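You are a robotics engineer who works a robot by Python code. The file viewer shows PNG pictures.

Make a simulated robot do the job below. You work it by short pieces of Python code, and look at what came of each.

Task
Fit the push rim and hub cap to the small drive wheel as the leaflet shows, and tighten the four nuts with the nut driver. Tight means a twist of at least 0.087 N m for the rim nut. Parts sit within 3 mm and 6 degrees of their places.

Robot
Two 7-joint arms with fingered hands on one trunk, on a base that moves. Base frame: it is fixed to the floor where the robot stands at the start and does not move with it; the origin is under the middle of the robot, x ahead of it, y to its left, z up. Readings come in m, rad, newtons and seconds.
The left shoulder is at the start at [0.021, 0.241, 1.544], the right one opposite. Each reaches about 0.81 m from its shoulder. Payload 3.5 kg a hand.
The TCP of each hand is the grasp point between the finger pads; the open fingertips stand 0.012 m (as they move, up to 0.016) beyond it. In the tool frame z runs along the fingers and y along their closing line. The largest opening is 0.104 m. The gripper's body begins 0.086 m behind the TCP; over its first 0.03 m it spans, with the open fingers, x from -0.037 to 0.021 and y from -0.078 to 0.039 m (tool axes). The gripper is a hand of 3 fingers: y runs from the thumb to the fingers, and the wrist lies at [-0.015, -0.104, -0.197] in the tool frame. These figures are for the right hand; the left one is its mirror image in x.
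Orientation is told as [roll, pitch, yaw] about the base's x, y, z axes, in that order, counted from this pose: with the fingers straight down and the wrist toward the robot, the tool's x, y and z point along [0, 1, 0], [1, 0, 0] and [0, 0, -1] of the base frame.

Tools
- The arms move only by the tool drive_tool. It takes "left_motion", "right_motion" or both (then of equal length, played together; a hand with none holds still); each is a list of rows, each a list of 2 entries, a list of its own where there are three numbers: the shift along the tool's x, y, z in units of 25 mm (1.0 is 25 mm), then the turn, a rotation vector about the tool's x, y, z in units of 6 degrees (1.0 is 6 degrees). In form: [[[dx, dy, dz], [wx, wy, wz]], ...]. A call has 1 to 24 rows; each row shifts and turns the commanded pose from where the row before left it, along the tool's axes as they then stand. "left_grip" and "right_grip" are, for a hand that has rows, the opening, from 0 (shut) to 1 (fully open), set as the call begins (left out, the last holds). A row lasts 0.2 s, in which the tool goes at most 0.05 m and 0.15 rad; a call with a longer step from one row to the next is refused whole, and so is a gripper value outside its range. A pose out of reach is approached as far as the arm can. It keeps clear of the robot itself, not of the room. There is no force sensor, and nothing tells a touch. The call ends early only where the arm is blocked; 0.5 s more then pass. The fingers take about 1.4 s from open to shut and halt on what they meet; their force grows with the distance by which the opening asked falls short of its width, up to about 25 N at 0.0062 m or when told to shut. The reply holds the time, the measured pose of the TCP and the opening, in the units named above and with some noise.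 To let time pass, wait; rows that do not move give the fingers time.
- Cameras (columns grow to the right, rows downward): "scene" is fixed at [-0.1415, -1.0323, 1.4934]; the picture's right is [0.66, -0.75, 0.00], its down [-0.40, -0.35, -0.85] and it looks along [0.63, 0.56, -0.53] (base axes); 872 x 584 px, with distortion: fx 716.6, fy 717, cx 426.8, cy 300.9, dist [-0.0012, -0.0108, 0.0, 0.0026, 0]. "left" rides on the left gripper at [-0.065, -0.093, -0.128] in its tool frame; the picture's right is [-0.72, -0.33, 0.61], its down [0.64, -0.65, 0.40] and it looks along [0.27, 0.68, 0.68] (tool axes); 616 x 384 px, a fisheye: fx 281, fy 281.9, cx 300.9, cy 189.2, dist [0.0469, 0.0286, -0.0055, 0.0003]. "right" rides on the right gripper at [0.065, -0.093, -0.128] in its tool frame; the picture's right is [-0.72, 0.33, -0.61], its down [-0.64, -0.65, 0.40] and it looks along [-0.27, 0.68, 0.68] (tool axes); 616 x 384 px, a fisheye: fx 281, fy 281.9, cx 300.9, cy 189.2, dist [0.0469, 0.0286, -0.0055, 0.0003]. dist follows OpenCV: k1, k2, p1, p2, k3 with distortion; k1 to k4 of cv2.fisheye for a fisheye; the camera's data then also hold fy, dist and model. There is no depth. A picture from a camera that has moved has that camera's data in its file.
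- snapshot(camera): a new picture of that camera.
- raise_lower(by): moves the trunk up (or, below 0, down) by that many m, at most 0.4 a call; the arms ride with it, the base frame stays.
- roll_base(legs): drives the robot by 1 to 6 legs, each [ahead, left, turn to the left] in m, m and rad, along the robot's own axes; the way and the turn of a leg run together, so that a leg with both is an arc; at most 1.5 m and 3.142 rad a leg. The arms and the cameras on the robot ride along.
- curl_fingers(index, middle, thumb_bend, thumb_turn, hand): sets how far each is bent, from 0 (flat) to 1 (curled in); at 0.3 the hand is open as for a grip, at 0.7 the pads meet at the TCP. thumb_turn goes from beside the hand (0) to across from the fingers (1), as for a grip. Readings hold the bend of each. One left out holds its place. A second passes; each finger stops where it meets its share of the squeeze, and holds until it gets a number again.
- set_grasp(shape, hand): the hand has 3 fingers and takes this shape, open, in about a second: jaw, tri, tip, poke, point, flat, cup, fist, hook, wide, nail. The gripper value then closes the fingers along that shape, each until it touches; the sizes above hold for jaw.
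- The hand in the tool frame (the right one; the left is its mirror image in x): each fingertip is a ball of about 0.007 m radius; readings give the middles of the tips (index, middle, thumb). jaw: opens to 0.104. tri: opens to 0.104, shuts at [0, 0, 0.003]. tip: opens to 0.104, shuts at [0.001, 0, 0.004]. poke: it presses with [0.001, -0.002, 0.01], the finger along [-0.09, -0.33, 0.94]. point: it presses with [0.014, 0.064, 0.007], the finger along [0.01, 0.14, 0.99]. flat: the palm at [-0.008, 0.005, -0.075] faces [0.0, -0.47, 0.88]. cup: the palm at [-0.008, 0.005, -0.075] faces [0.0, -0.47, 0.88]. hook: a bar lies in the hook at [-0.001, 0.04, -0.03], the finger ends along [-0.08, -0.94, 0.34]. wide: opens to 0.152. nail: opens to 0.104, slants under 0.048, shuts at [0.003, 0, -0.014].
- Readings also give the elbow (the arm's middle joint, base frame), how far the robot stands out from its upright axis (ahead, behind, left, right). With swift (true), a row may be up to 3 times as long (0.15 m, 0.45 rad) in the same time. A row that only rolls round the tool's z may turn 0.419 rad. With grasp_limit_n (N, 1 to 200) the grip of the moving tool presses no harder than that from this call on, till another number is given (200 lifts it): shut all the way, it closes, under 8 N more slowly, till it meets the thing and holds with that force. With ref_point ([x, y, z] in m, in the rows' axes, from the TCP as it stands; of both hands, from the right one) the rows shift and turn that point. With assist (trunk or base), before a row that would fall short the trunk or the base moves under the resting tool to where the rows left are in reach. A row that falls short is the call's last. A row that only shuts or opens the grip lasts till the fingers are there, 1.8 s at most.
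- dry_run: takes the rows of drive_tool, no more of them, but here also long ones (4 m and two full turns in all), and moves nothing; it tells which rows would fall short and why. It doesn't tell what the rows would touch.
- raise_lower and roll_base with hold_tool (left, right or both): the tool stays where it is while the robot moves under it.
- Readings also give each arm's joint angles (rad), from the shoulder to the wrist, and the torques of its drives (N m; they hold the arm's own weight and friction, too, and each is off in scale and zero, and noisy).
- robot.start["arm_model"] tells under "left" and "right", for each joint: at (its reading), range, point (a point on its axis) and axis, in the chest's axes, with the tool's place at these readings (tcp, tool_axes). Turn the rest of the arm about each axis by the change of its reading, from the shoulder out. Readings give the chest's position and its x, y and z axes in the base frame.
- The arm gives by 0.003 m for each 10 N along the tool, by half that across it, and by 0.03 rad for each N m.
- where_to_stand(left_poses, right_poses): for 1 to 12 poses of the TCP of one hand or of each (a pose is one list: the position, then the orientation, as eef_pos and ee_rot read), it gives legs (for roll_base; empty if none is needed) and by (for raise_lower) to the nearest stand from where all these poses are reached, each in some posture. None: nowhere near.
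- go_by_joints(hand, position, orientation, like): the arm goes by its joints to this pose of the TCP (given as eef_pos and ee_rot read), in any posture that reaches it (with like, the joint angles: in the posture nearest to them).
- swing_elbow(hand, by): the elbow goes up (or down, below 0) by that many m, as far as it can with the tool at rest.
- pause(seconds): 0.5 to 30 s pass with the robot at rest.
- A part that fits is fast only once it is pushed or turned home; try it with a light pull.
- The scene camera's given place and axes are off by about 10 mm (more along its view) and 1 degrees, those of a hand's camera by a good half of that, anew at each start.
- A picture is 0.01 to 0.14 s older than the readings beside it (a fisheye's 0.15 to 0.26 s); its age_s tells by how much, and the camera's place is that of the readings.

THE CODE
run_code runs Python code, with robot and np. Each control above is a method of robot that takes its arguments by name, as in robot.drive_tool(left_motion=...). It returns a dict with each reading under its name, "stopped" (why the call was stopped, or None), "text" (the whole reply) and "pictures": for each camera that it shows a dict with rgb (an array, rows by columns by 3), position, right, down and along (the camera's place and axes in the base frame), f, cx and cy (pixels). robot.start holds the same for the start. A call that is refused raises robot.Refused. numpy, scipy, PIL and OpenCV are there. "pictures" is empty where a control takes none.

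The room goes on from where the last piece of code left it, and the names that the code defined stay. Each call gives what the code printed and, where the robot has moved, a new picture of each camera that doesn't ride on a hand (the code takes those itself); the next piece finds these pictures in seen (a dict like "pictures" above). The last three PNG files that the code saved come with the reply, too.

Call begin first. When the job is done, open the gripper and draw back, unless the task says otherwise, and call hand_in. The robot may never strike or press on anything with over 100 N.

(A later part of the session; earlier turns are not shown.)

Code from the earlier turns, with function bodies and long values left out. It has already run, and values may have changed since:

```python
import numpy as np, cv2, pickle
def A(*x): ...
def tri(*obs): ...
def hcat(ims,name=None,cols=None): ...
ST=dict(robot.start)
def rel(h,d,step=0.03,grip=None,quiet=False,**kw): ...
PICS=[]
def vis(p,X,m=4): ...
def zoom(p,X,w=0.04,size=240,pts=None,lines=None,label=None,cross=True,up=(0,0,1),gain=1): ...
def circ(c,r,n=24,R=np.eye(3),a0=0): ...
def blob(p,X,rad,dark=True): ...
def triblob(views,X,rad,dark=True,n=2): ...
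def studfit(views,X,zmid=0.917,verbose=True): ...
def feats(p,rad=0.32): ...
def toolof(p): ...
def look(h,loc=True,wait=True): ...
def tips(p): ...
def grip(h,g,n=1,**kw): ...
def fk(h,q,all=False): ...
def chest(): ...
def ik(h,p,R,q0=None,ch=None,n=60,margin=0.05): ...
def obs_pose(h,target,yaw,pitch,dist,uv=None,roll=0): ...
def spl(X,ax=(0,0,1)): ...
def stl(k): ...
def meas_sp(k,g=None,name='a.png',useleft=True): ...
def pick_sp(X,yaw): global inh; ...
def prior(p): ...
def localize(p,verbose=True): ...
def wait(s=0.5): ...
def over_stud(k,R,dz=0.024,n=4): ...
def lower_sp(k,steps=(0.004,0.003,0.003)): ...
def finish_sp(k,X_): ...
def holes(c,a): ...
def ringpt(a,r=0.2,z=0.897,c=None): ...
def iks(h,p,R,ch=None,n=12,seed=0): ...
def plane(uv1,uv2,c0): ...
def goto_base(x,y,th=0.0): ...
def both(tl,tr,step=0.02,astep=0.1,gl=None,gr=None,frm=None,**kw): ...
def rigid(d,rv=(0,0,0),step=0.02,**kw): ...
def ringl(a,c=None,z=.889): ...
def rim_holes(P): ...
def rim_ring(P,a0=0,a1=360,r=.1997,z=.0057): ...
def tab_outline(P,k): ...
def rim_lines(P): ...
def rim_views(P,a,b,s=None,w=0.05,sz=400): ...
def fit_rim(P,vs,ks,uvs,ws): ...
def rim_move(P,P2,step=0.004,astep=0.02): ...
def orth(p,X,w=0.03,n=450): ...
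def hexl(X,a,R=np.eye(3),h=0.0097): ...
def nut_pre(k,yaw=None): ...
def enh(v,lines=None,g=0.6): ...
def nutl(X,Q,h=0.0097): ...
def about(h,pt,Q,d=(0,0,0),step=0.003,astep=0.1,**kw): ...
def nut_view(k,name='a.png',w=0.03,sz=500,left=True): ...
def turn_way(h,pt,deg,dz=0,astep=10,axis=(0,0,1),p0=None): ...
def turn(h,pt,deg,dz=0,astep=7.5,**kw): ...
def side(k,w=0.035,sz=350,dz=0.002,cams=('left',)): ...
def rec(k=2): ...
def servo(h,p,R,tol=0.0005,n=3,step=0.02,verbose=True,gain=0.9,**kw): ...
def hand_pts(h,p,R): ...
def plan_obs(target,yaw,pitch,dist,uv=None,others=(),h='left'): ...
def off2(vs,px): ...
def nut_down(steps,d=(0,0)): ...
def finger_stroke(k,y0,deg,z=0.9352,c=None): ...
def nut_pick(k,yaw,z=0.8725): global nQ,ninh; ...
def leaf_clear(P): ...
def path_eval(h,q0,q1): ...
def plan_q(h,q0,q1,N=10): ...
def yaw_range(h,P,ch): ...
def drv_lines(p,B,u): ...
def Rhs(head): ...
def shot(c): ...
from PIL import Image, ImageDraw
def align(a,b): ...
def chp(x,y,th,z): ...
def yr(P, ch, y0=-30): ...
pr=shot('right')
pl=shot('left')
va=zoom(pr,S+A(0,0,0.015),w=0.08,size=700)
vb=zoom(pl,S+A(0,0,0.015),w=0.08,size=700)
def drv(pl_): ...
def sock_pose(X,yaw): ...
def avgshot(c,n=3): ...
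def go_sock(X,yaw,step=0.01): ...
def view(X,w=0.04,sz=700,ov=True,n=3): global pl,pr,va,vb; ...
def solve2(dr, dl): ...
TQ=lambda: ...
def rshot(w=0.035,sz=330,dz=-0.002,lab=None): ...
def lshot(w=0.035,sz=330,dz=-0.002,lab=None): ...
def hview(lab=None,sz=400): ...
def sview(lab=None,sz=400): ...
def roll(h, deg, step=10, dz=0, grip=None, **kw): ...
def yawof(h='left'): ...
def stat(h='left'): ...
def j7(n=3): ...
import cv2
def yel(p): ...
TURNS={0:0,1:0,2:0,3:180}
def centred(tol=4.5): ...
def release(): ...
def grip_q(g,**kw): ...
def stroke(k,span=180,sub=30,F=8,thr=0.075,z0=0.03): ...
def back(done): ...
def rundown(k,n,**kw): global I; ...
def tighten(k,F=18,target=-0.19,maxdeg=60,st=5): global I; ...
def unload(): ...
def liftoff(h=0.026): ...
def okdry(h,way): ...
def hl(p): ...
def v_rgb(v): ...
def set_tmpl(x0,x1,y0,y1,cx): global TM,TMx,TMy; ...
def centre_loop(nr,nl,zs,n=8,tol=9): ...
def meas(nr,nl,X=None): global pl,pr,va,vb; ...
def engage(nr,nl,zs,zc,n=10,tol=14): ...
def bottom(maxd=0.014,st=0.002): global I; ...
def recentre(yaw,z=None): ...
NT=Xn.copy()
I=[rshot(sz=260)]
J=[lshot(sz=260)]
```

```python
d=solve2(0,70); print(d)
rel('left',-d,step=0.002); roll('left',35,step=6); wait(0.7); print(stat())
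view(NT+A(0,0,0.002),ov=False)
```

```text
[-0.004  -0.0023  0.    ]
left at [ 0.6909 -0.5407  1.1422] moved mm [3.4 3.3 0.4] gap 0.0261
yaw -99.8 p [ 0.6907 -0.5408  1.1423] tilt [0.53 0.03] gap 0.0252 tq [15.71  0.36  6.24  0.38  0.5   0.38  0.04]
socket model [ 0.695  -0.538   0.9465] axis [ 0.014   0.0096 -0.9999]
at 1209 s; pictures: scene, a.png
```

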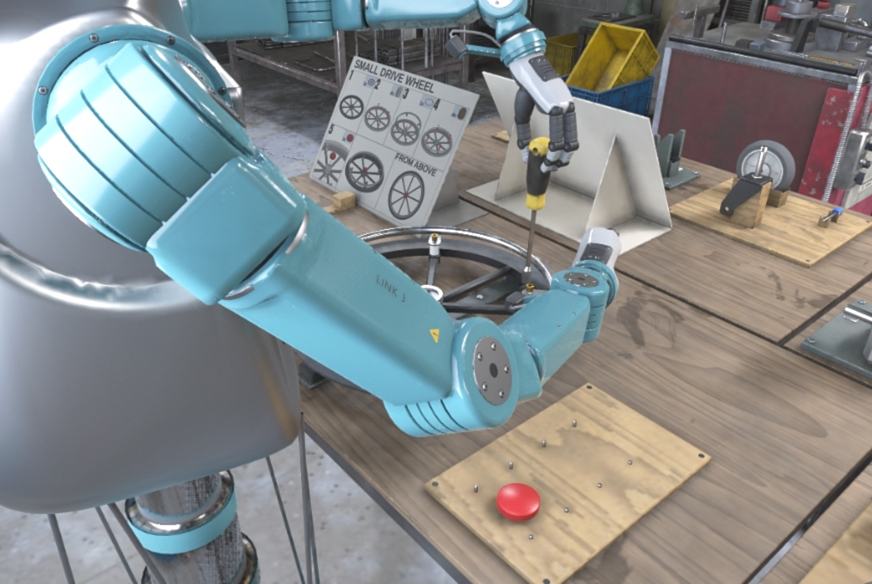

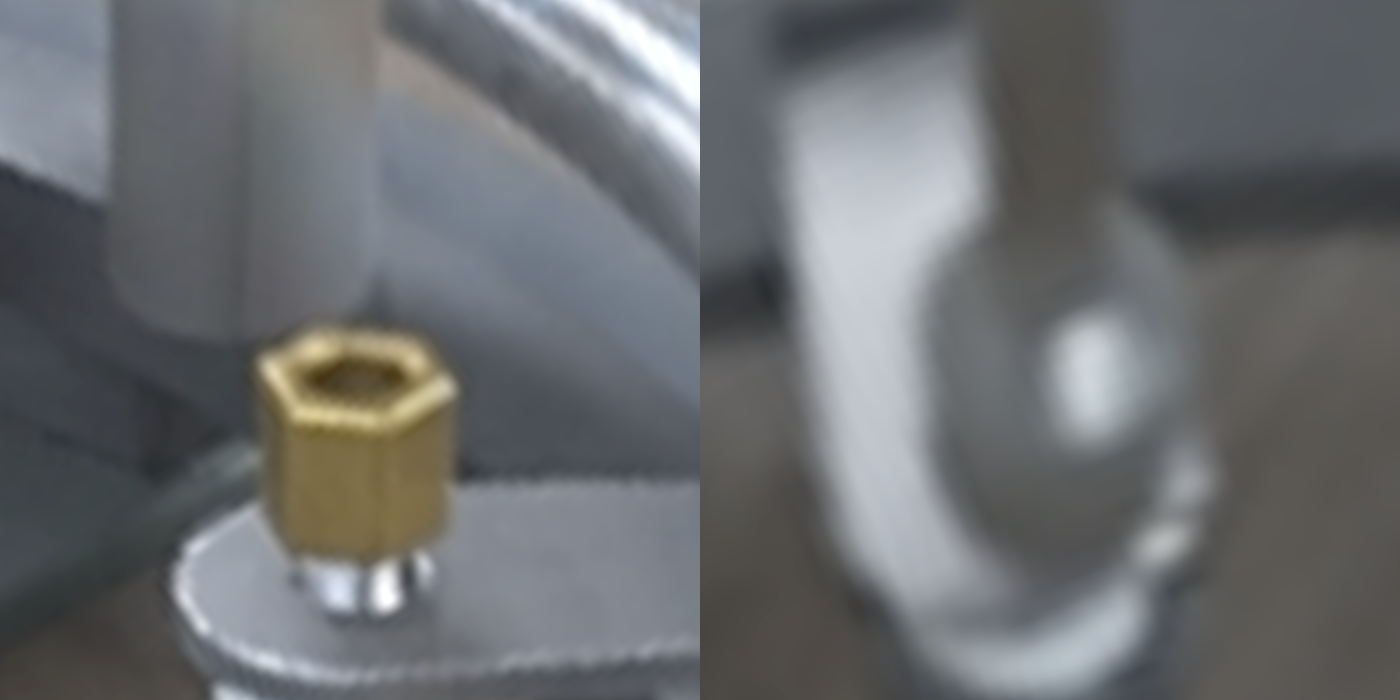

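```python
print(ST['left_fingertips'],centred(20))
Xs,e1=tri((va,(242,285)),(vb,(362,460))); print(Xs,e1)
tl,Rl_=toolof(pl); print(tl,Rl_.T@(Xs-tl))
ps=shot('scene')
hcat([hview(sz=500),sview(sz=500),enh(zoom(ps,A(NT[0],NT[1],1.06),w=0.3,size=500),drv_lines(ps,NT+A(0,0,0.232),A(0,0,-1)),0.8)],'a.png')
```

```text
[[-0.0095, 0.0182, 0.0029], [0.0085, 0.0179, 0.0053], [0.0003, -0.0225, 0.0026]] (np.True_, array([4.8, 0.8]))
[ 0.6871 -0.5346  0.9457] [15.4 15.5]
[ 0.6923 -0.5398  1.1424] [-0.008  -0.0039  0.1966]
at 1209 s; pictures: a.png
```

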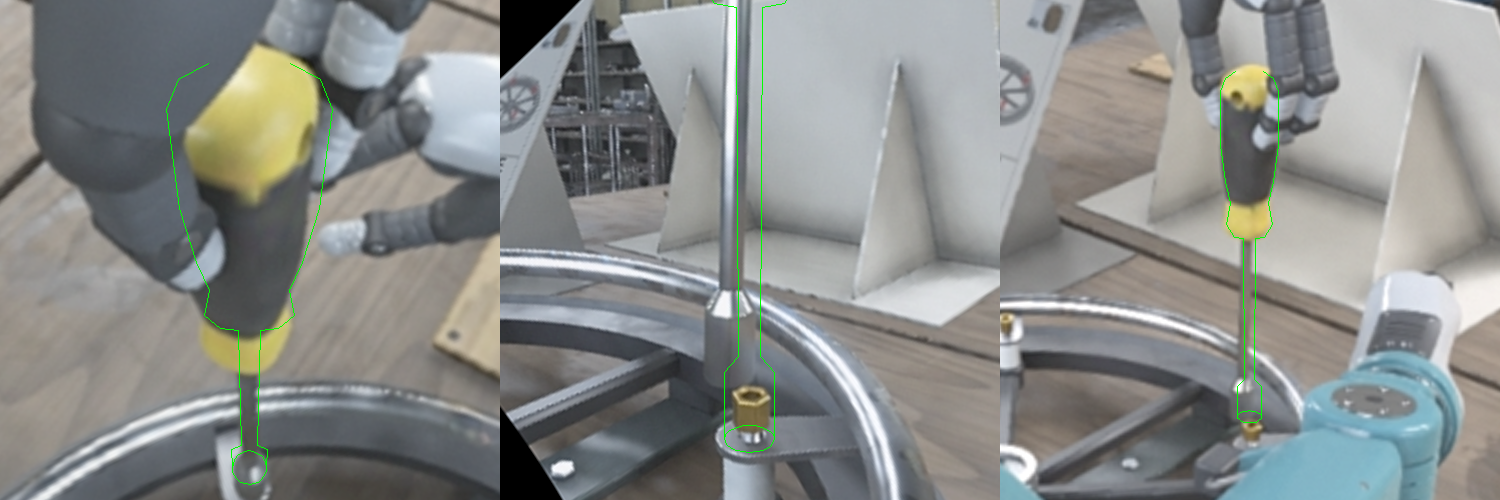

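```python
sk_l=Rl_.T@(Xs-tl)
d=solve2(242-359,12); print(d)
def swing(d,dz=0):
    v=A(0,0,-0.193); about('left',A(0,0,0.004),align(v,v+d),d=(0,0,dz),step=0.002,astep=0.012)
swing(-d); wait(0.7); print(stat())
view(NT+A(0,0,0.002),ov=False)
```

```text
[-0.0033  0.0059  0.    ]
yaw -99.8 p [ 0.6908 -0.5412  1.1426] tilt [ 1.43 -1.82] gap 0.0252 tq [15.44 -0.46  6.38  0.35  0.51  0.42  0.03]
socket model [ 0.6912 -0.5414  0.946 ] axis [-0.0085 -0.0049 -1.    ]
at 1211 s; pictures: scene, a.png
```

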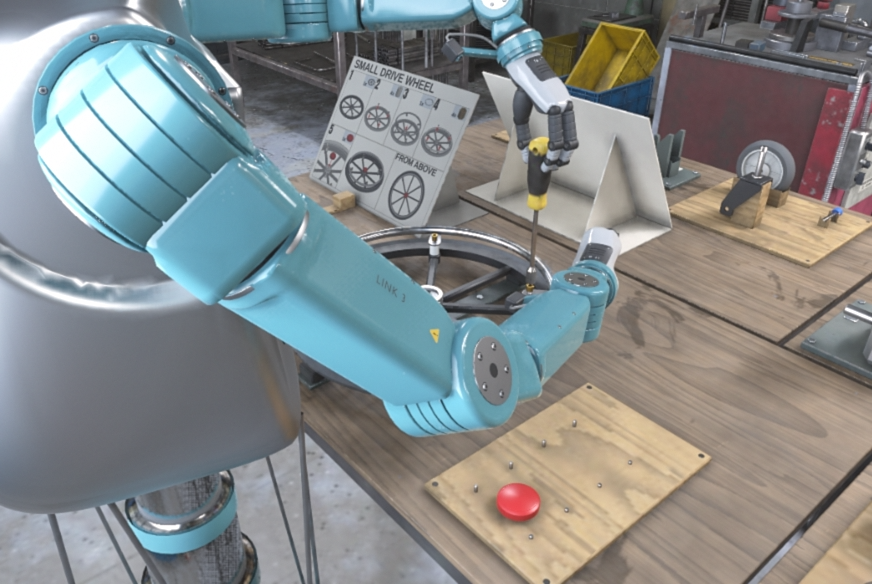

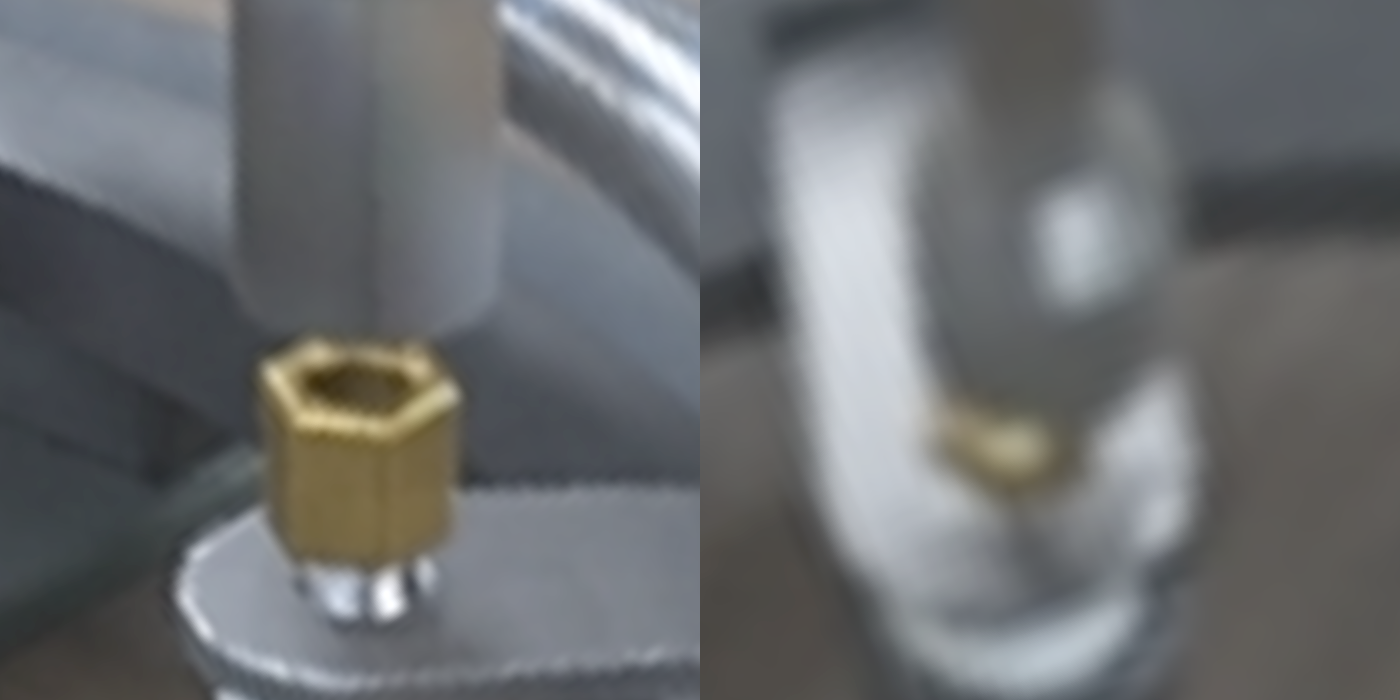

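```python
TT={}
def mk(name,v,x0,x1,y0,y1,cx):
    TT[name]=(v_rgb(v)[y0:y1,x0:x1].copy(),cx-x0,x0,y0)
def mt(name,v,mx_=130,up=60,dn=130):
    T,c,x0,y0=TT[name]; im=v_rgb(v); xa=max(0,x0-mx_); ya=max(0,y0-up)
    r=cv2.matchTemplate(im[ya:y0+T.shape[0]+dn,xa:x0+T.shape[1]+mx_],T,cv2.TM_CCOEFF_NORMED); _,m,_,loc=cv2.minMaxLoc(r)
    return loc[0]+xa+c, loc[1]+ya-y0, m
def meas(nr=None,nl=None):
    global pr,pl,va,vb
    pr=shot('right'); pl=shot('left'); X=NT+A(0,0,0.002)
    va=zoom(pr,X,w=0.04,size=700); vb=zoom(pl,X,w=0.04,size=700)
    a=mt('rs',va); b=mt('rn',va,40,30,30); c=mt('ls',vb); d=mt('ln',vb,50,40,40)
    return a[0]-b[0], c[0]-d[0], a[1], min(a[2],b[2],c[2],d[2])
mk('rs',va,245,490,60,260,366); mk('rn',va,160,480,500,680,362); mk('ls',vb,250,450,150,350,342); mk('ln',vb,80,500,540,670,315)
print(meas())
ok=engage(0,0,0.9428,0.9385,tol=11); print(ok)
hcat([enh(va,None,0.8),enh(vb,None,0.8)],'a.png')
```

```text
(4, 27, 0, 0.9982050657272339)
dr 4 dl 27 dy 0 m 1.00 z 0.9460 [399.15 284.68] 0.0252 [15.44 -0.46  6.38  0.35  0.51  0.42  0.03]
dr 59 dl -5 dy 35 m 0.97 z 0.9425 [403.62 286.58] 0.0257 [15.54 -0.05  6.34  0.39  0.49  0.42  0.03]
dr 7 dl -66 dy -16 m 0.96 z 0.9423 [403.86 276.67] 0.0244 [15.4  -0.21  6.46  0.35  0.5   0.42  0.02]
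dr -7 dl -26 dy -9 m 0.96 z 0.9440 [399.92 283.83] 0.0247 [15.17  0.1   6.5   0.34  0.5   0.43  0.03]
dr -3 dl -6 dy 24 m 0.95 z 0.9420 [400.01 286.29] 0.0247 [15.25 -0.21  6.58  0.17  0.49  0.4   0.03]
DOWN dr -2 dl 6 dy 41 m 0.93 z 0.9398 [398.32 287.2 ] 0.0249 [13.89  0.18  5.37  0.07  0.25  0.24  0.01]
True
at 1217 s; pictures: scene, a.png
```

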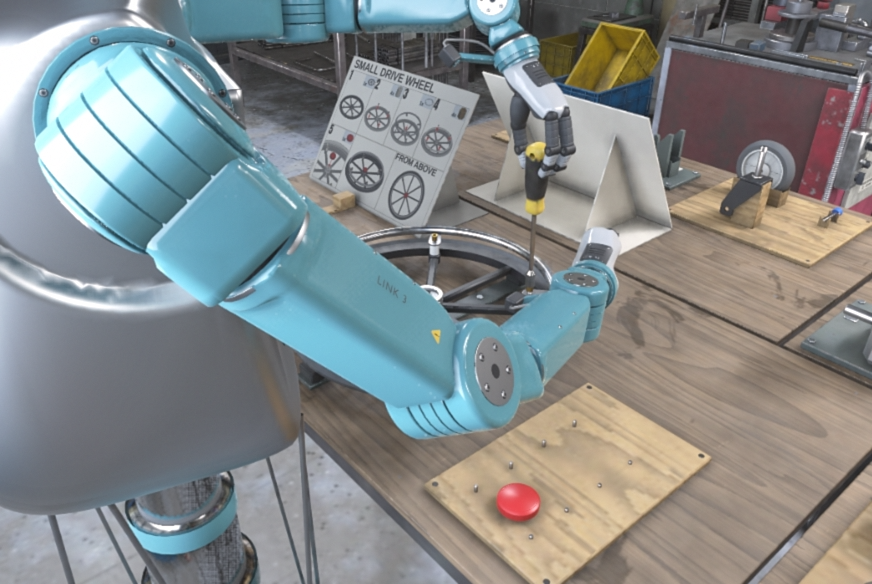

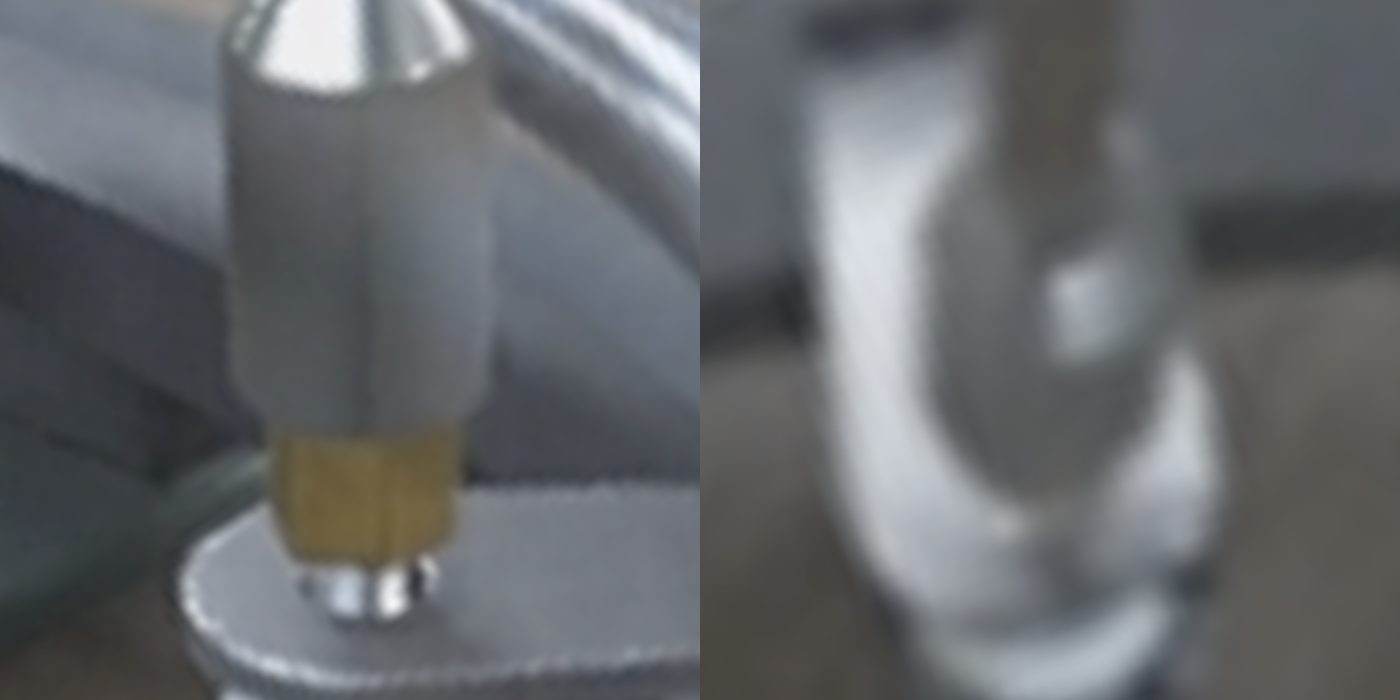

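```python
I=[rshot(sz=300)]
for i in range(5):
    turn('left',A(0,0,0.004),4,astep=2); wait(0.5); print(stat()); I.append(rshot(sz=300,lab=i))
    if ST['left_joint torques'][2]>6.2: break
hcat(I,'a.png',len(I))
```

```text
turned to [  1.8  -1.3 -95.6] pt [ 0.6862 -0.5382  1.1326] gap 0.0247 tq [14.65, 0.44, 5.72, 0.19, 0.21, 0.38, 0.02]
yaw -95.5 p [ 0.6863 -0.5381  1.1366] tilt [ 1.57 -1.65] gap 0.0247 tq [14.1   0.19  6.21 -0.05  0.33  0.37  0.01]
at 1219 s; pictures: scene, a.png
```

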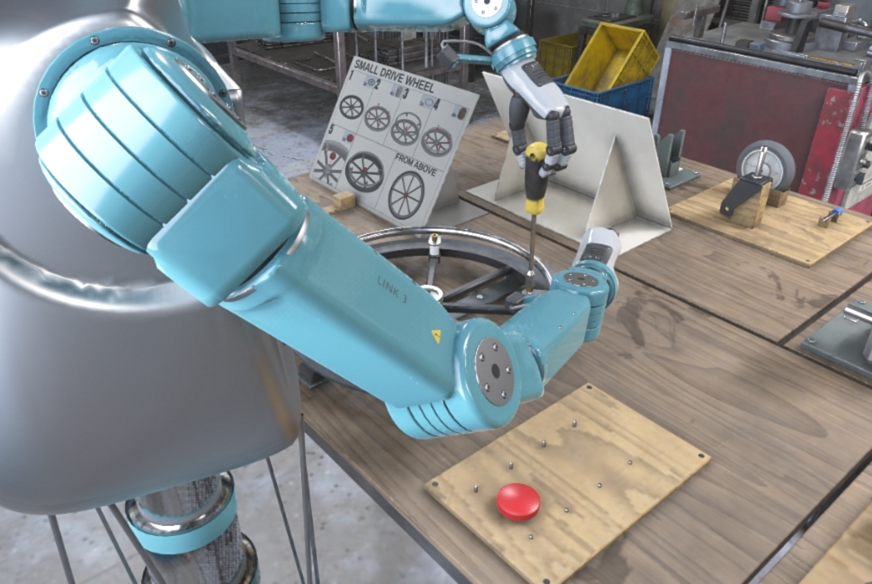

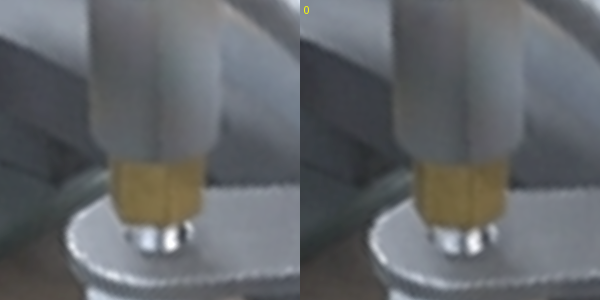

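```python
I=[]
rel('left',A(0,0,-0.0006),step=0.001,quiet=True)
for i in range(4):
    turn('left',A(0,0,0.004),4,astep=2); wait(0.5); print(stat()); I.append(rshot(sz=380,w=0.03,lab=i))
    if ST['left_joint torques'][0]>14.75: break
hcat(I,'a.png',len(I))
```

```text
turned to [  1.8  -1.5 -92. ] pt [ 0.6862 -0.5384  1.1324] gap 0.0247 tq [13.54, 0.54, 5.2, 0.14, 0.06, 0.32, 0.04]
yaw -92.0 p [ 0.686  -0.5383  1.1364] tilt [ 1.72 -1.61] gap 0.0247 tq [13.03 -0.03  5.34 -0.1   0.15  0.21  0.01]
turned to [  1.9  -1.5 -87.9] pt [ 0.6865 -0.5386  1.1324] gap 0.0247 tq [13.44, 0.69, 5.16, 0.06, 0.03, 0.32, 0.03]
yaw -87.9 p [ 0.6865 -0.5384  1.1364] tilt [ 2.   -1.42] gap 0.0247 tq [12.82  0.43  5.53 -0.25  0.12  0.24 -0.02]
turned to [  2.   -1.5 -83.7] pt [ 0.6868 -0.54    1.132 ] gap 0.0247 tq [13.2, 0.64, 5.22, 0.03, -0.02, 0.29, 0.04]
yaw -83.7 p [ 0.6866 -0.5399  1.136 ] tilt [ 2.16 -1.32] gap 0.0247 tq [12.81  0.25  5.45 -0.22  0.07  0.23  0.  ]
turned to [  1.9  -1.6 -79.6] pt [ 0.6859 -0.539   1.1327] gap 0.0247 tq [12.81, -0.34, 5.07, -0.23, -0.08, 0.22, 0.05]
yaw -79.5 p [ 0.6857 -0.539   1.1367] tilt [ 2.35 -1.37] gap 0.0247 tq [12.51 -0.05  5.26 -0.31  0.    0.19  0.  ]
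at 1224 s; pictures: scene, a.png
```

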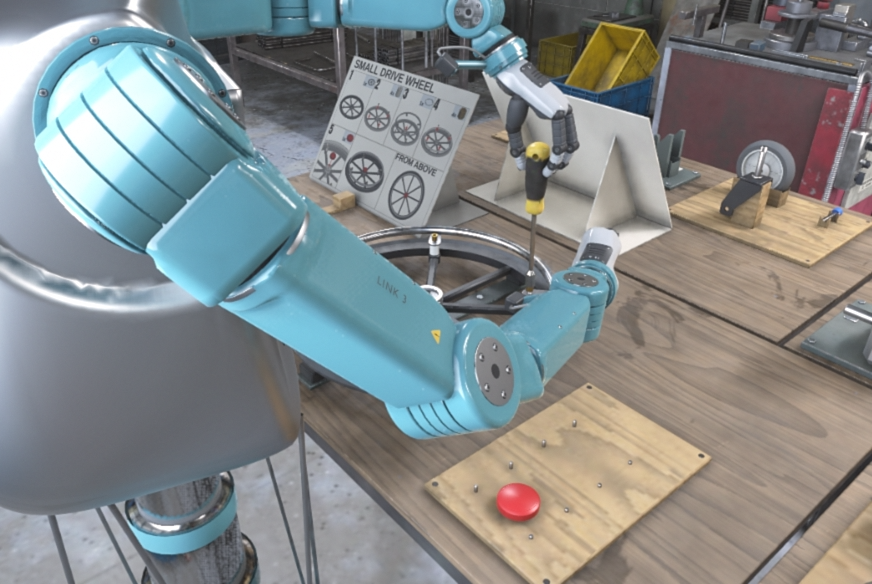

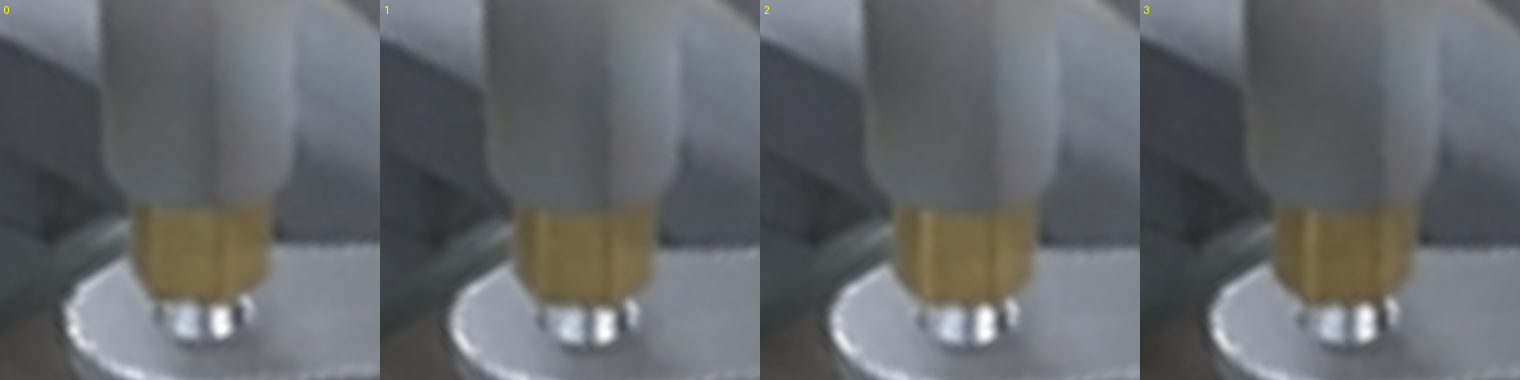

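```python
TURNS[1]-=18
I=[]
rel('left',A(0,0,0.0026),step=0.001,quiet=True); wait(0.5); print(stat()); I.append(rshot(sz=380,w=0.03,lab='up'))
turn('left',A(0,0,0.004),7,astep=2); wait(0.5); print(stat()); I.append(rshot(sz=380,w=0.03,lab='turned'))
rel('left',A(0,0,-0.002),step=0.001,quiet=True); wait(0.5); print(stat()); I.append(rshot(sz=380,w=0.03,lab='down'))
rel('left',A(0,0,-0.001),step=0.001,quiet=True); wait(0.5); print(stat()); I.append(rshot(sz=380,w=0.03,lab='down'))
hcat(I,'a.png',len(I))
```

```text
yaw -79.5 p [ 0.6869 -0.5389  1.1369] tilt [ 2.33 -1.26] gap 0.0241 tq [14.82 -0.56  7.16 -0.19  0.15  0.68  0.03]
turned to [  1.9  -1.5 -72.7] pt [ 0.6875 -0.5391  1.1343] gap 0.0241 tq [14.65, -0.57, 7.35, -0.48, 0.12, 0.59, 0.0]
yaw -72.7 p [ 0.6872 -0.5391  1.1385] tilt [ 2.25 -0.86] gap 0.0241 tq [14.4  -0.4   7.15 -0.26  0.06  0.67  0.02]
yaw -72.8 p [ 0.6871 -0.5391  1.1379] tilt [ 2.3  -1.03] gap 0.0241 tq [13.6  -0.19  6.27 -0.27  0.01  0.46  0.02]
yaw -72.8 p [ 0.6865 -0.539   1.1361] tilt [ 2.39 -0.94] gap 0.0242 tq [12.2  -0.32  5.22 -0.31  0.    0.2   0.  ]
at 1229 s; pictures: scene, a.png
```

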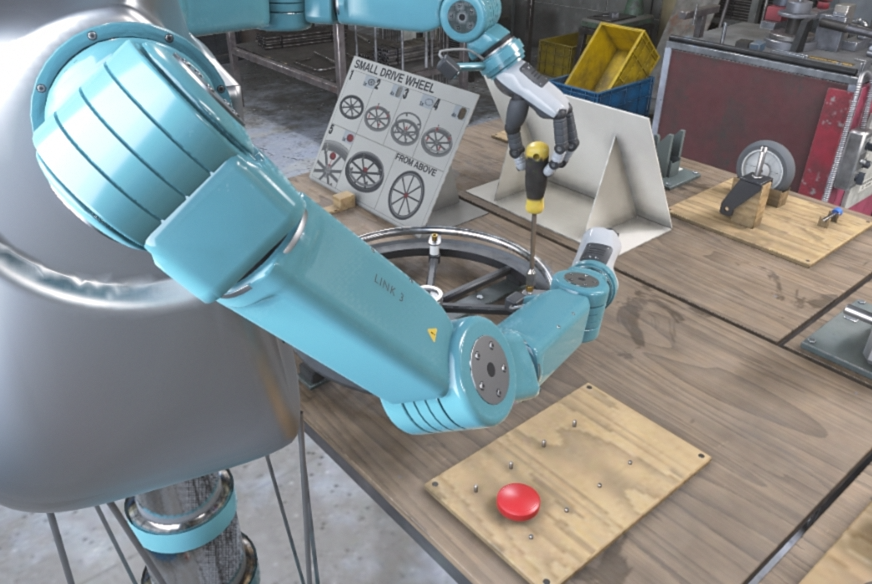

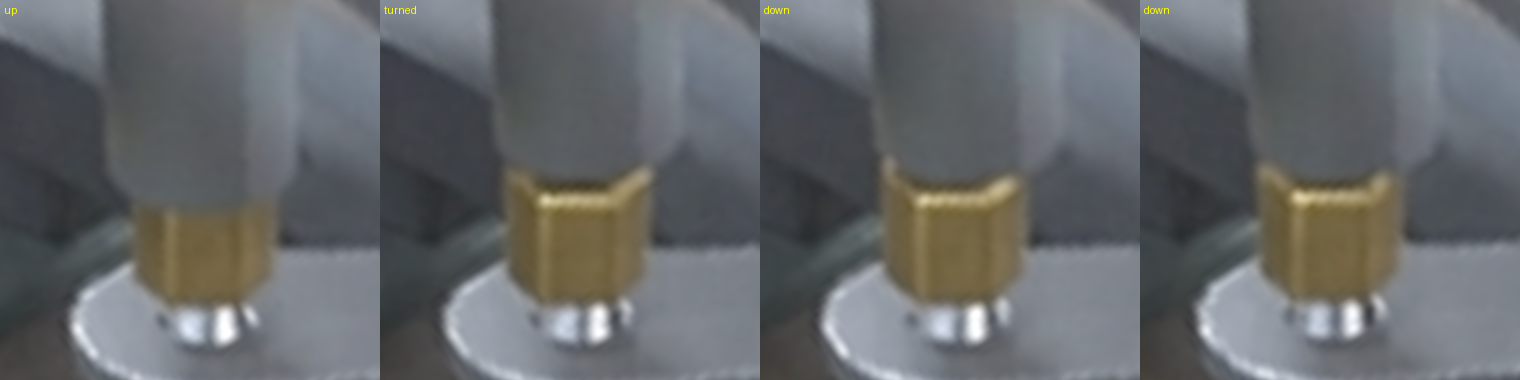

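```python
rel('left',A(0,0,0.005),step=0.002,quiet=True); wait(0.5)
turn('left',A(0,0,0.004),-5,astep=2); wait(0.7); print(stat(),ST['left_fingertips'])
view(NT+A(0,0,0.002),ov=False); hcat([hview(sz=400),sview(sz=400)],'b.png')
```

```text
turned to [  1.9  -1.6 -77.8] pt [ 0.6883 -0.5391  1.1357] gap 0.0241 tq [14.18, -0.57, 7.27, -0.35, 0.2, 0.59, -0.01]
yaw -77.8 p [ 0.6879 -0.5389  1.1397] tilt [ 2.15 -1.  ] gap 0.0241 tq [14.85  0.28  7.07 -0.11  0.14  0.65  0.04] [[-0.0088, 0.0181, 0.005], [0.0099, 0.0179, 0.0042], [0.0003, -0.0231, 0.0028]]
socket model [ 0.6879 -0.5399  0.9426] axis [-0.0061 -0.0083 -0.9999]
at 1232 s; pictures: scene, a.png, b.png
```

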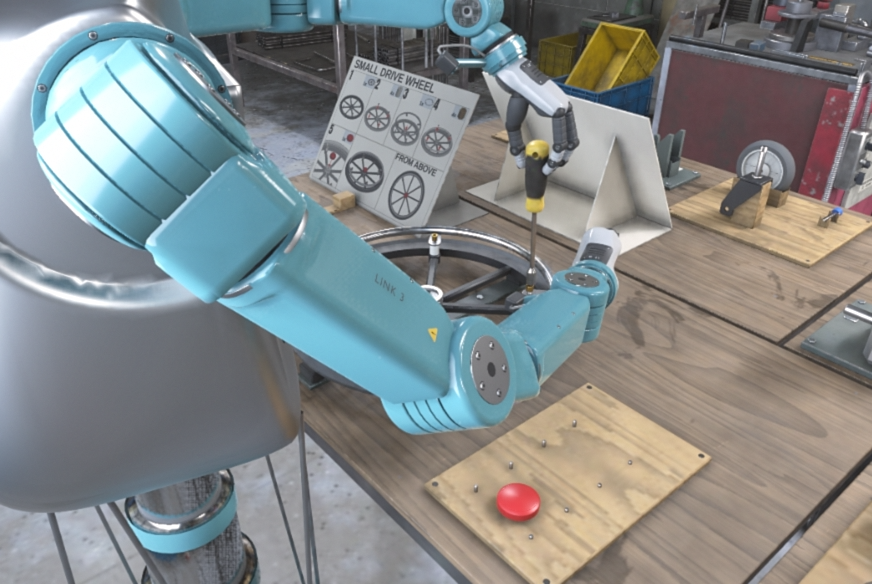

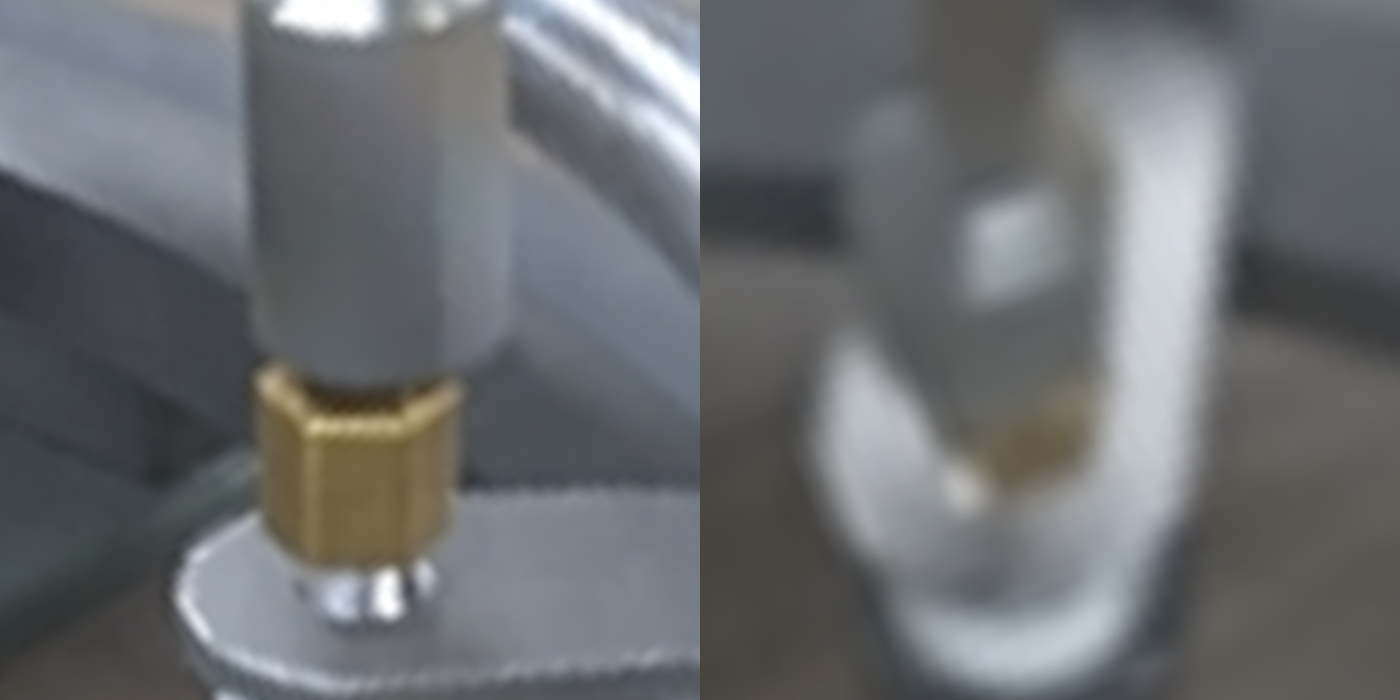

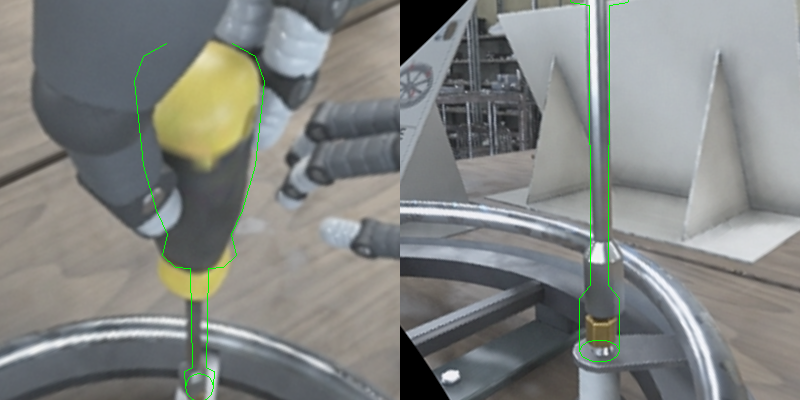

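```python
mk('rs',va,262,500,60,260,379); mk('rn',va,160,480,500,680,361); mk('ls',vb,190,400,150,350,283); mk('ln',vb,110,500,540,670,319)
print(meas())
turn('left',A(0,0,0.004),7,astep=2); wait(0.6)
ok=engage(0,0,0.9425,0.9378,tol=11); print(ok)
hcat([enh(va,None,0.8),enh(vb,None,0.8)],'a.png')
```

```text
(18, -36, 0, 0.9984003305435181)
turned to [  1.7  -1.4 -71.1] pt [ 0.6855 -0.5391  1.1355] gap 0.0241 tq [14.76, -0.37, 7.28, -0.49, 0.11, 0.6, -0.01]
dr 12 dl -32 dy -8 m 0.98 z 0.9426 [406.54 274.68] 0.0241 [14.32 -0.41  7.21 -0.24  0.02  0.67  0.03]
dr 11 dl 2 dy 16 m 0.98 z 0.9426 [406.52 274.47] 0.0241 [14.48 -0.16  7.19 -0.22  0.02  0.67  0.03]
dr -32 dl 38 dy 44 m 0.97 z 0.9430 [404.63 277.71] 0.0236 [14.32 -0.43  7.2  -0.24  0.    0.68  0.04]
dr 11 dl -13 dy 25 m 0.96 z 0.9411 [406.84 276.28] 0.0241 [14.41 -0.14  7.19 -0.21  0.02  0.67  0.04]
dr 22 dl -14 dy -6 m 0.96 z 0.9435 [406.67 275.2 ] 0.0241 [14.42 -0.23  7.18 -0.27  0.01  0.67  0.03]
dr -7 dl -10 dy 15 m 0.96 z 0.9430 [406.17 274.45] 0.0241 [14.15 -0.62  7.21 -0.29  0.03  0.69  0.03]
DOWN dr 5 dl 16 dy 49 m 0.98 z 0.9400 [405.9  274.63] 0.0247 [11.9  -0.17  4.99 -0.38 -0.07  0.13 -0.02]
True
at 1242 s; pictures: scene, a.png
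```

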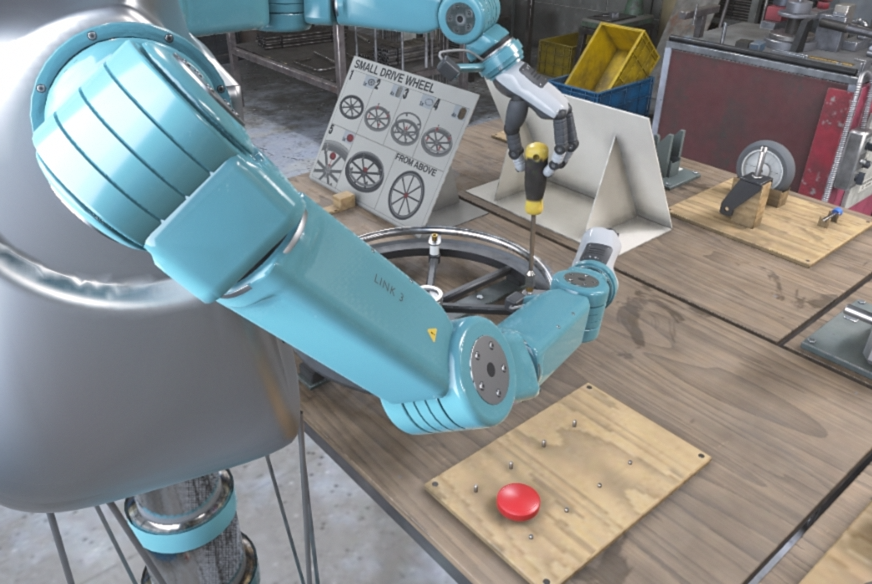

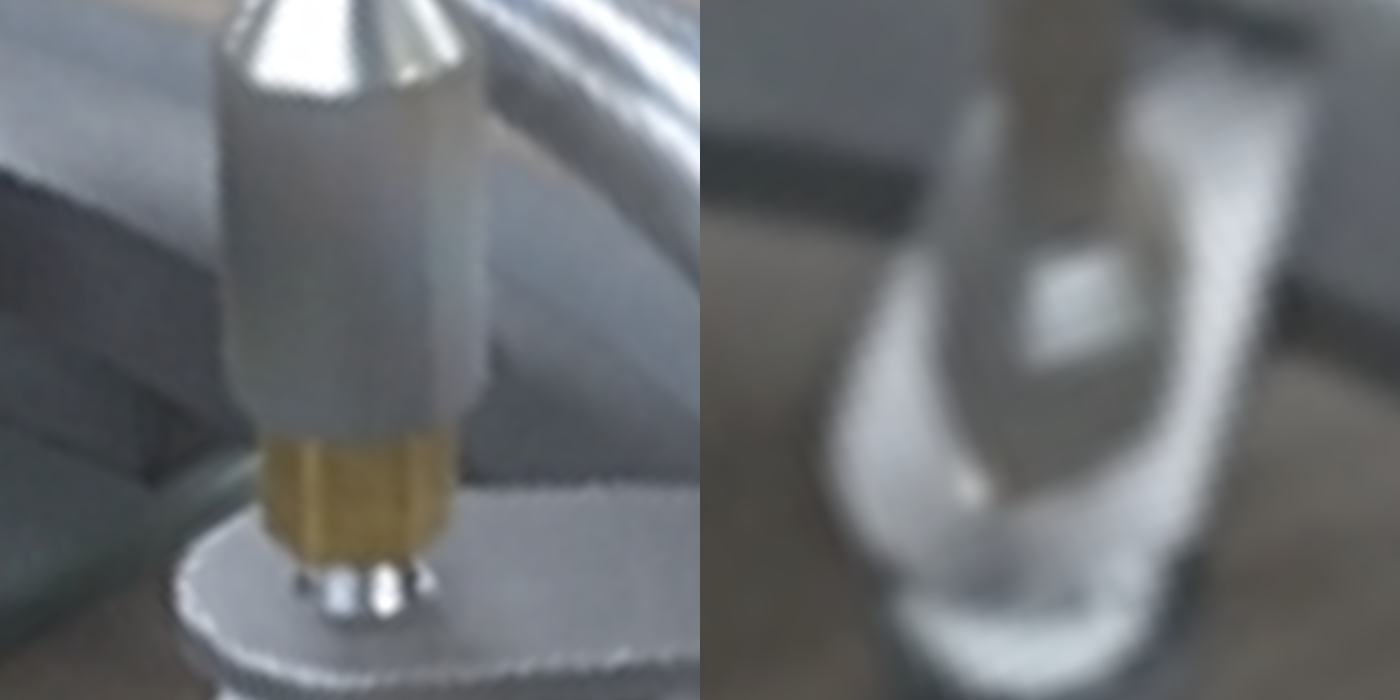

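```python
rel('left',A(0,0,0.007),step=0.002,quiet=True); wait(0.5)
turn('left',A(0,0,0.004),-35,astep=5); wait(0.7); print(stat(),ST['left_fingertips'])
view(NT+A(0,0,0.002),ov=False)
```

```text
turned to [   2.    -1.5 -105.9] pt [ 0.6858 -0.5406  1.1361] gap 0.0246 tq [15.2, -0.44, 6.45, 0.1, 0.62, 0.3, 0.01]
yaw -105.8 p [ 0.6857 -0.5403  1.1401] tilt [ 1.47 -1.96] gap 0.0246 tq [15.65  0.5   6.3   0.38  0.55  0.38  0.04] [[-0.0088, 0.0181, 0.005], [0.008, 0.0175, 0.0039], [0.0007, -0.023, 0.003]]
socket model [ 0.6847 -0.5405  0.9439] axis [-0.0082 -0.0038 -1.    ]
at 1246 s; pictures: scene, a.png
```

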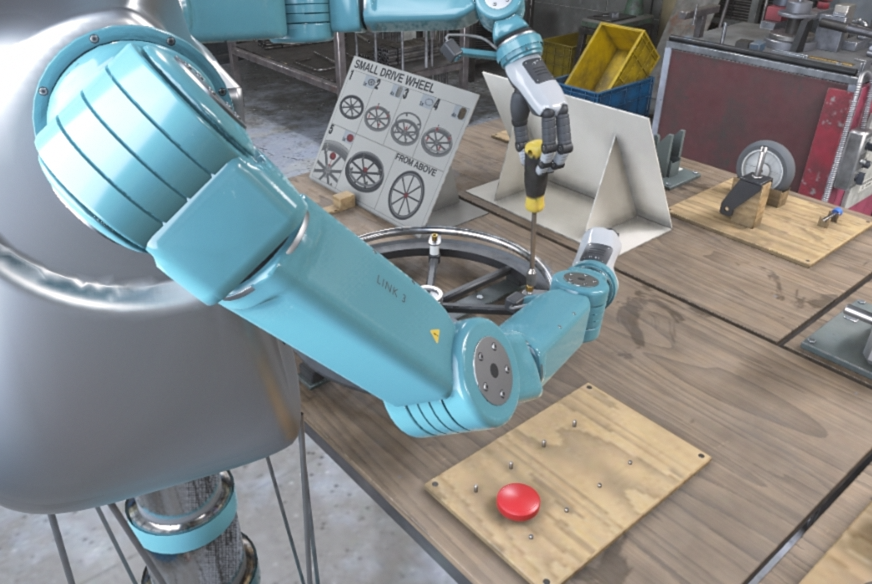

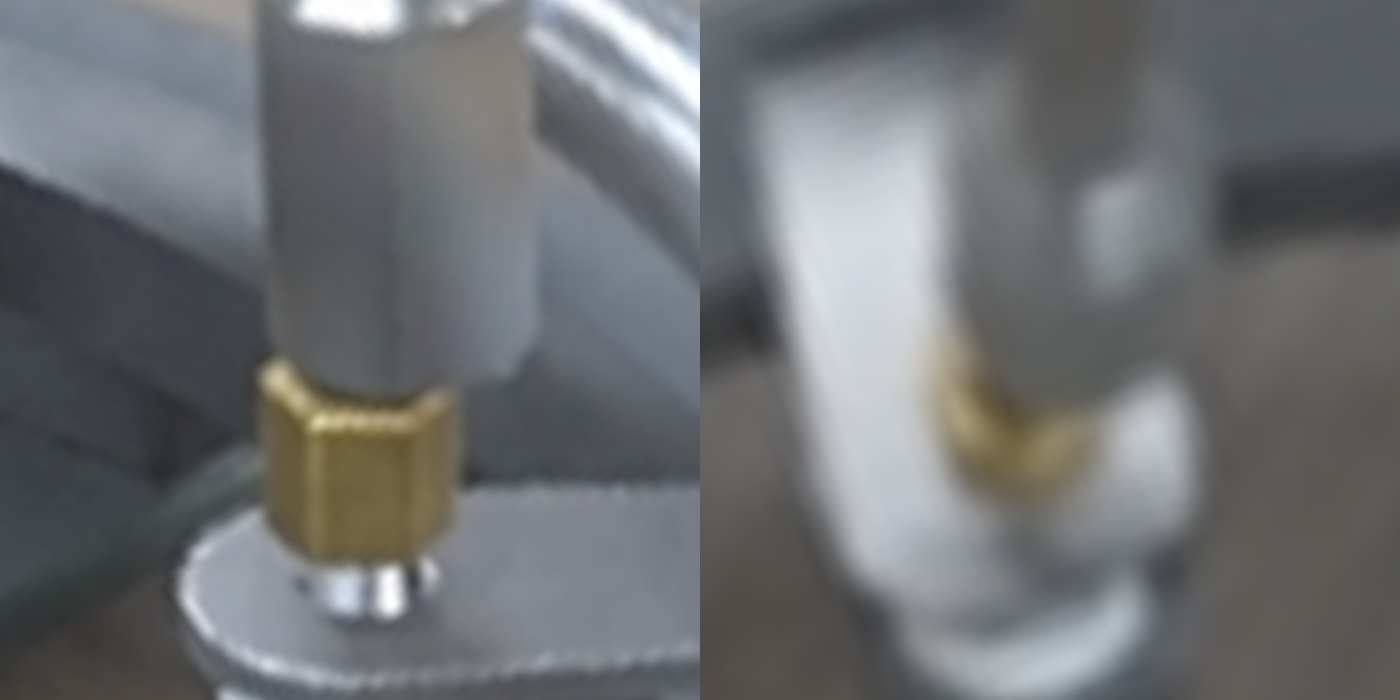

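```python
mk('rs',va,280,520,60,260,399); mk('rn',va,160,480,500,680,362); mk('ls',vb,295,495,130,330,386); mk('ln',vb,110,500,540,670,320)
print(meas())
turn('left',A(0,0,0.004),3,astep=2); wait(0.6)
ok=engage(0,0,0.9425,0.9385,tol=11); print(ok)
hcat([enh(va,None,0.8),enh(vb,None,0.8)],'a.png')
```

```text
(37, 66, 0, 0.9984704852104187)
turned to [   2.    -1.4 -102.7] pt [ 0.6852 -0.5395  1.1359] gap 0.0246 tq [15.27, 0.4, 6.18, 0.51, 0.45, 0.48, 0.06]
dr 30 dl 58 dy 14 m 0.98 z 0.9436 [398.99 287.76] 0.0246 [15.27 -0.1   6.47  0.2   0.53  0.4   0.03]
dr -2 dl -9 dy -9 m 0.95 z 0.9435 [398.94 287.75] 0.0247 [15.37  0.15  6.41  0.38  0.53  0.39  0.04]
DOWN dr 12 dl -7 dy 36 m 0.94 z 0.9401 [397.44 287.62] 0.0269 [13.32  0.73  4.96  0.13  0.17  0.08  0.01]
True
at 1250 s; pictures: scene, a.png
```

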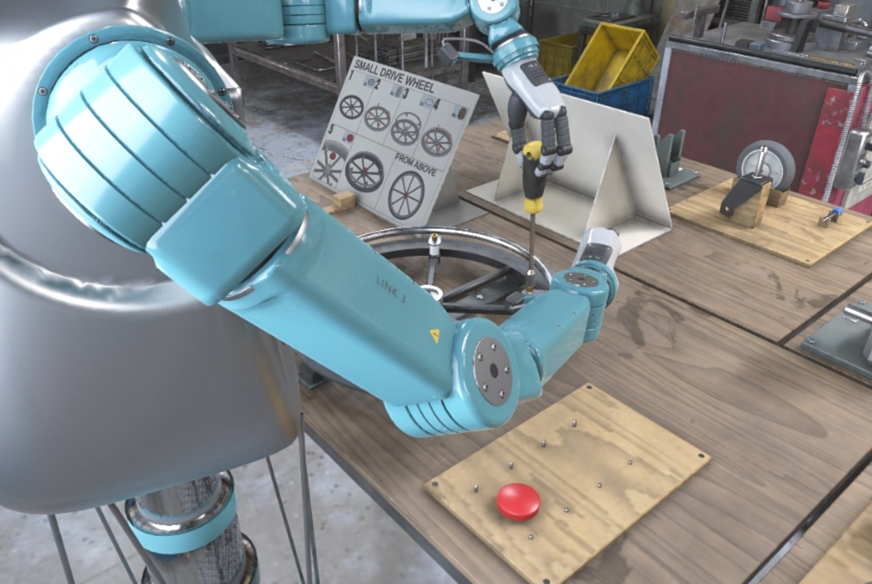

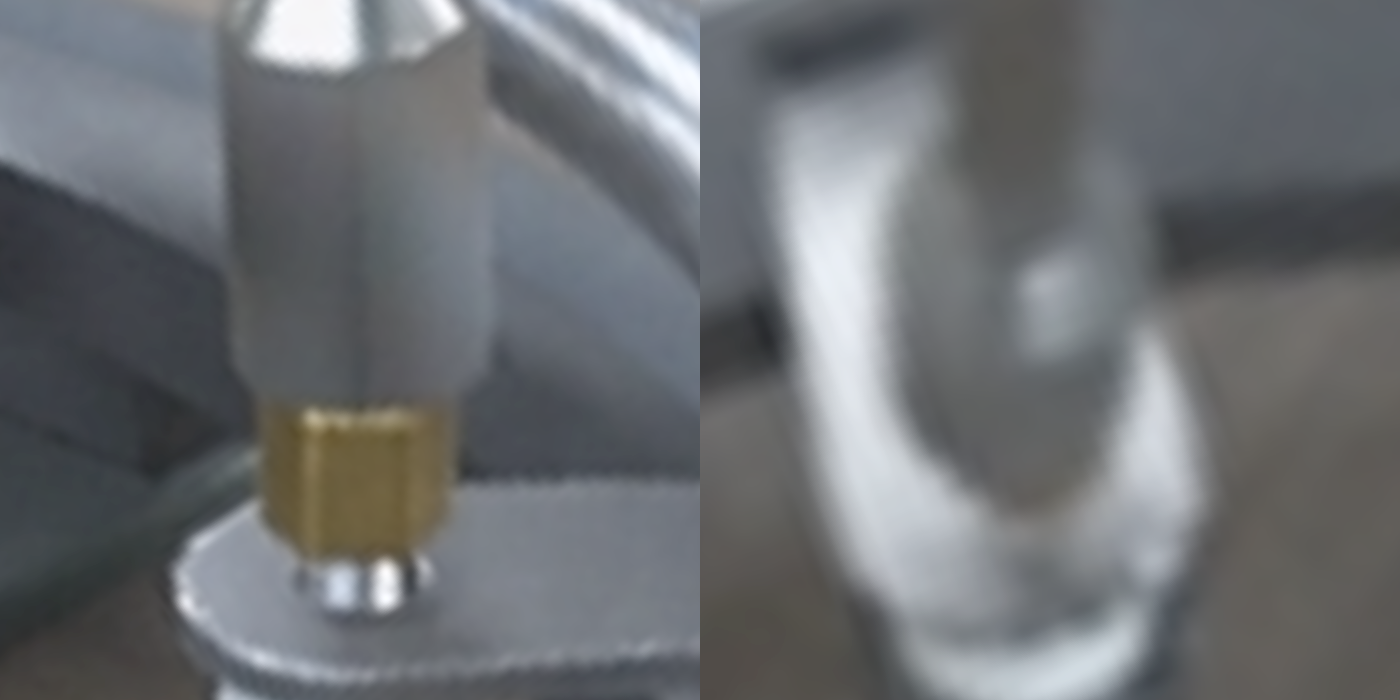

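```python
rel('left',A(0,0,0.004),step=0.002,quiet=True); wait(0.5); print(stat())
PL=list(PICS if isinstance(PICS,list) else PICS.values())
R3=[q for q in PL if q['cam']=='right' and 724<q['st']['time_s']<738]
ims=[]
from scipy.ndimage import gaussian_filter
for q in R3[-8:]:
    v=zoom(q,A(0.504,-0.2769,0.942),w=0.03,size=450,cross=False); a=v_rgb(v)
    a=gaussian_filter(a,(5,1,0)); a=np.clip((a-50)*2.6,0,255)
    im=Image.fromarray(a.astype(np.uint8)); ImageDraw.Draw(im).text((4,4),f"{q['st']['time_s']} {np.degrees(q['st']['left_ee_rot'][2]):.0f}",fill=(255,0,0)); ims.append(im)
hcat(ims,'a.png',4)
```

```text
yaw -102.6 p [ 0.687  -0.5356  1.1407] tilt [ 1.67 -1.72] gap 0.0269 tq [15.51  0.01  6.43  0.25  0.52  0.42  0.03]
at 1252 s; pictures: scene, a.png
```

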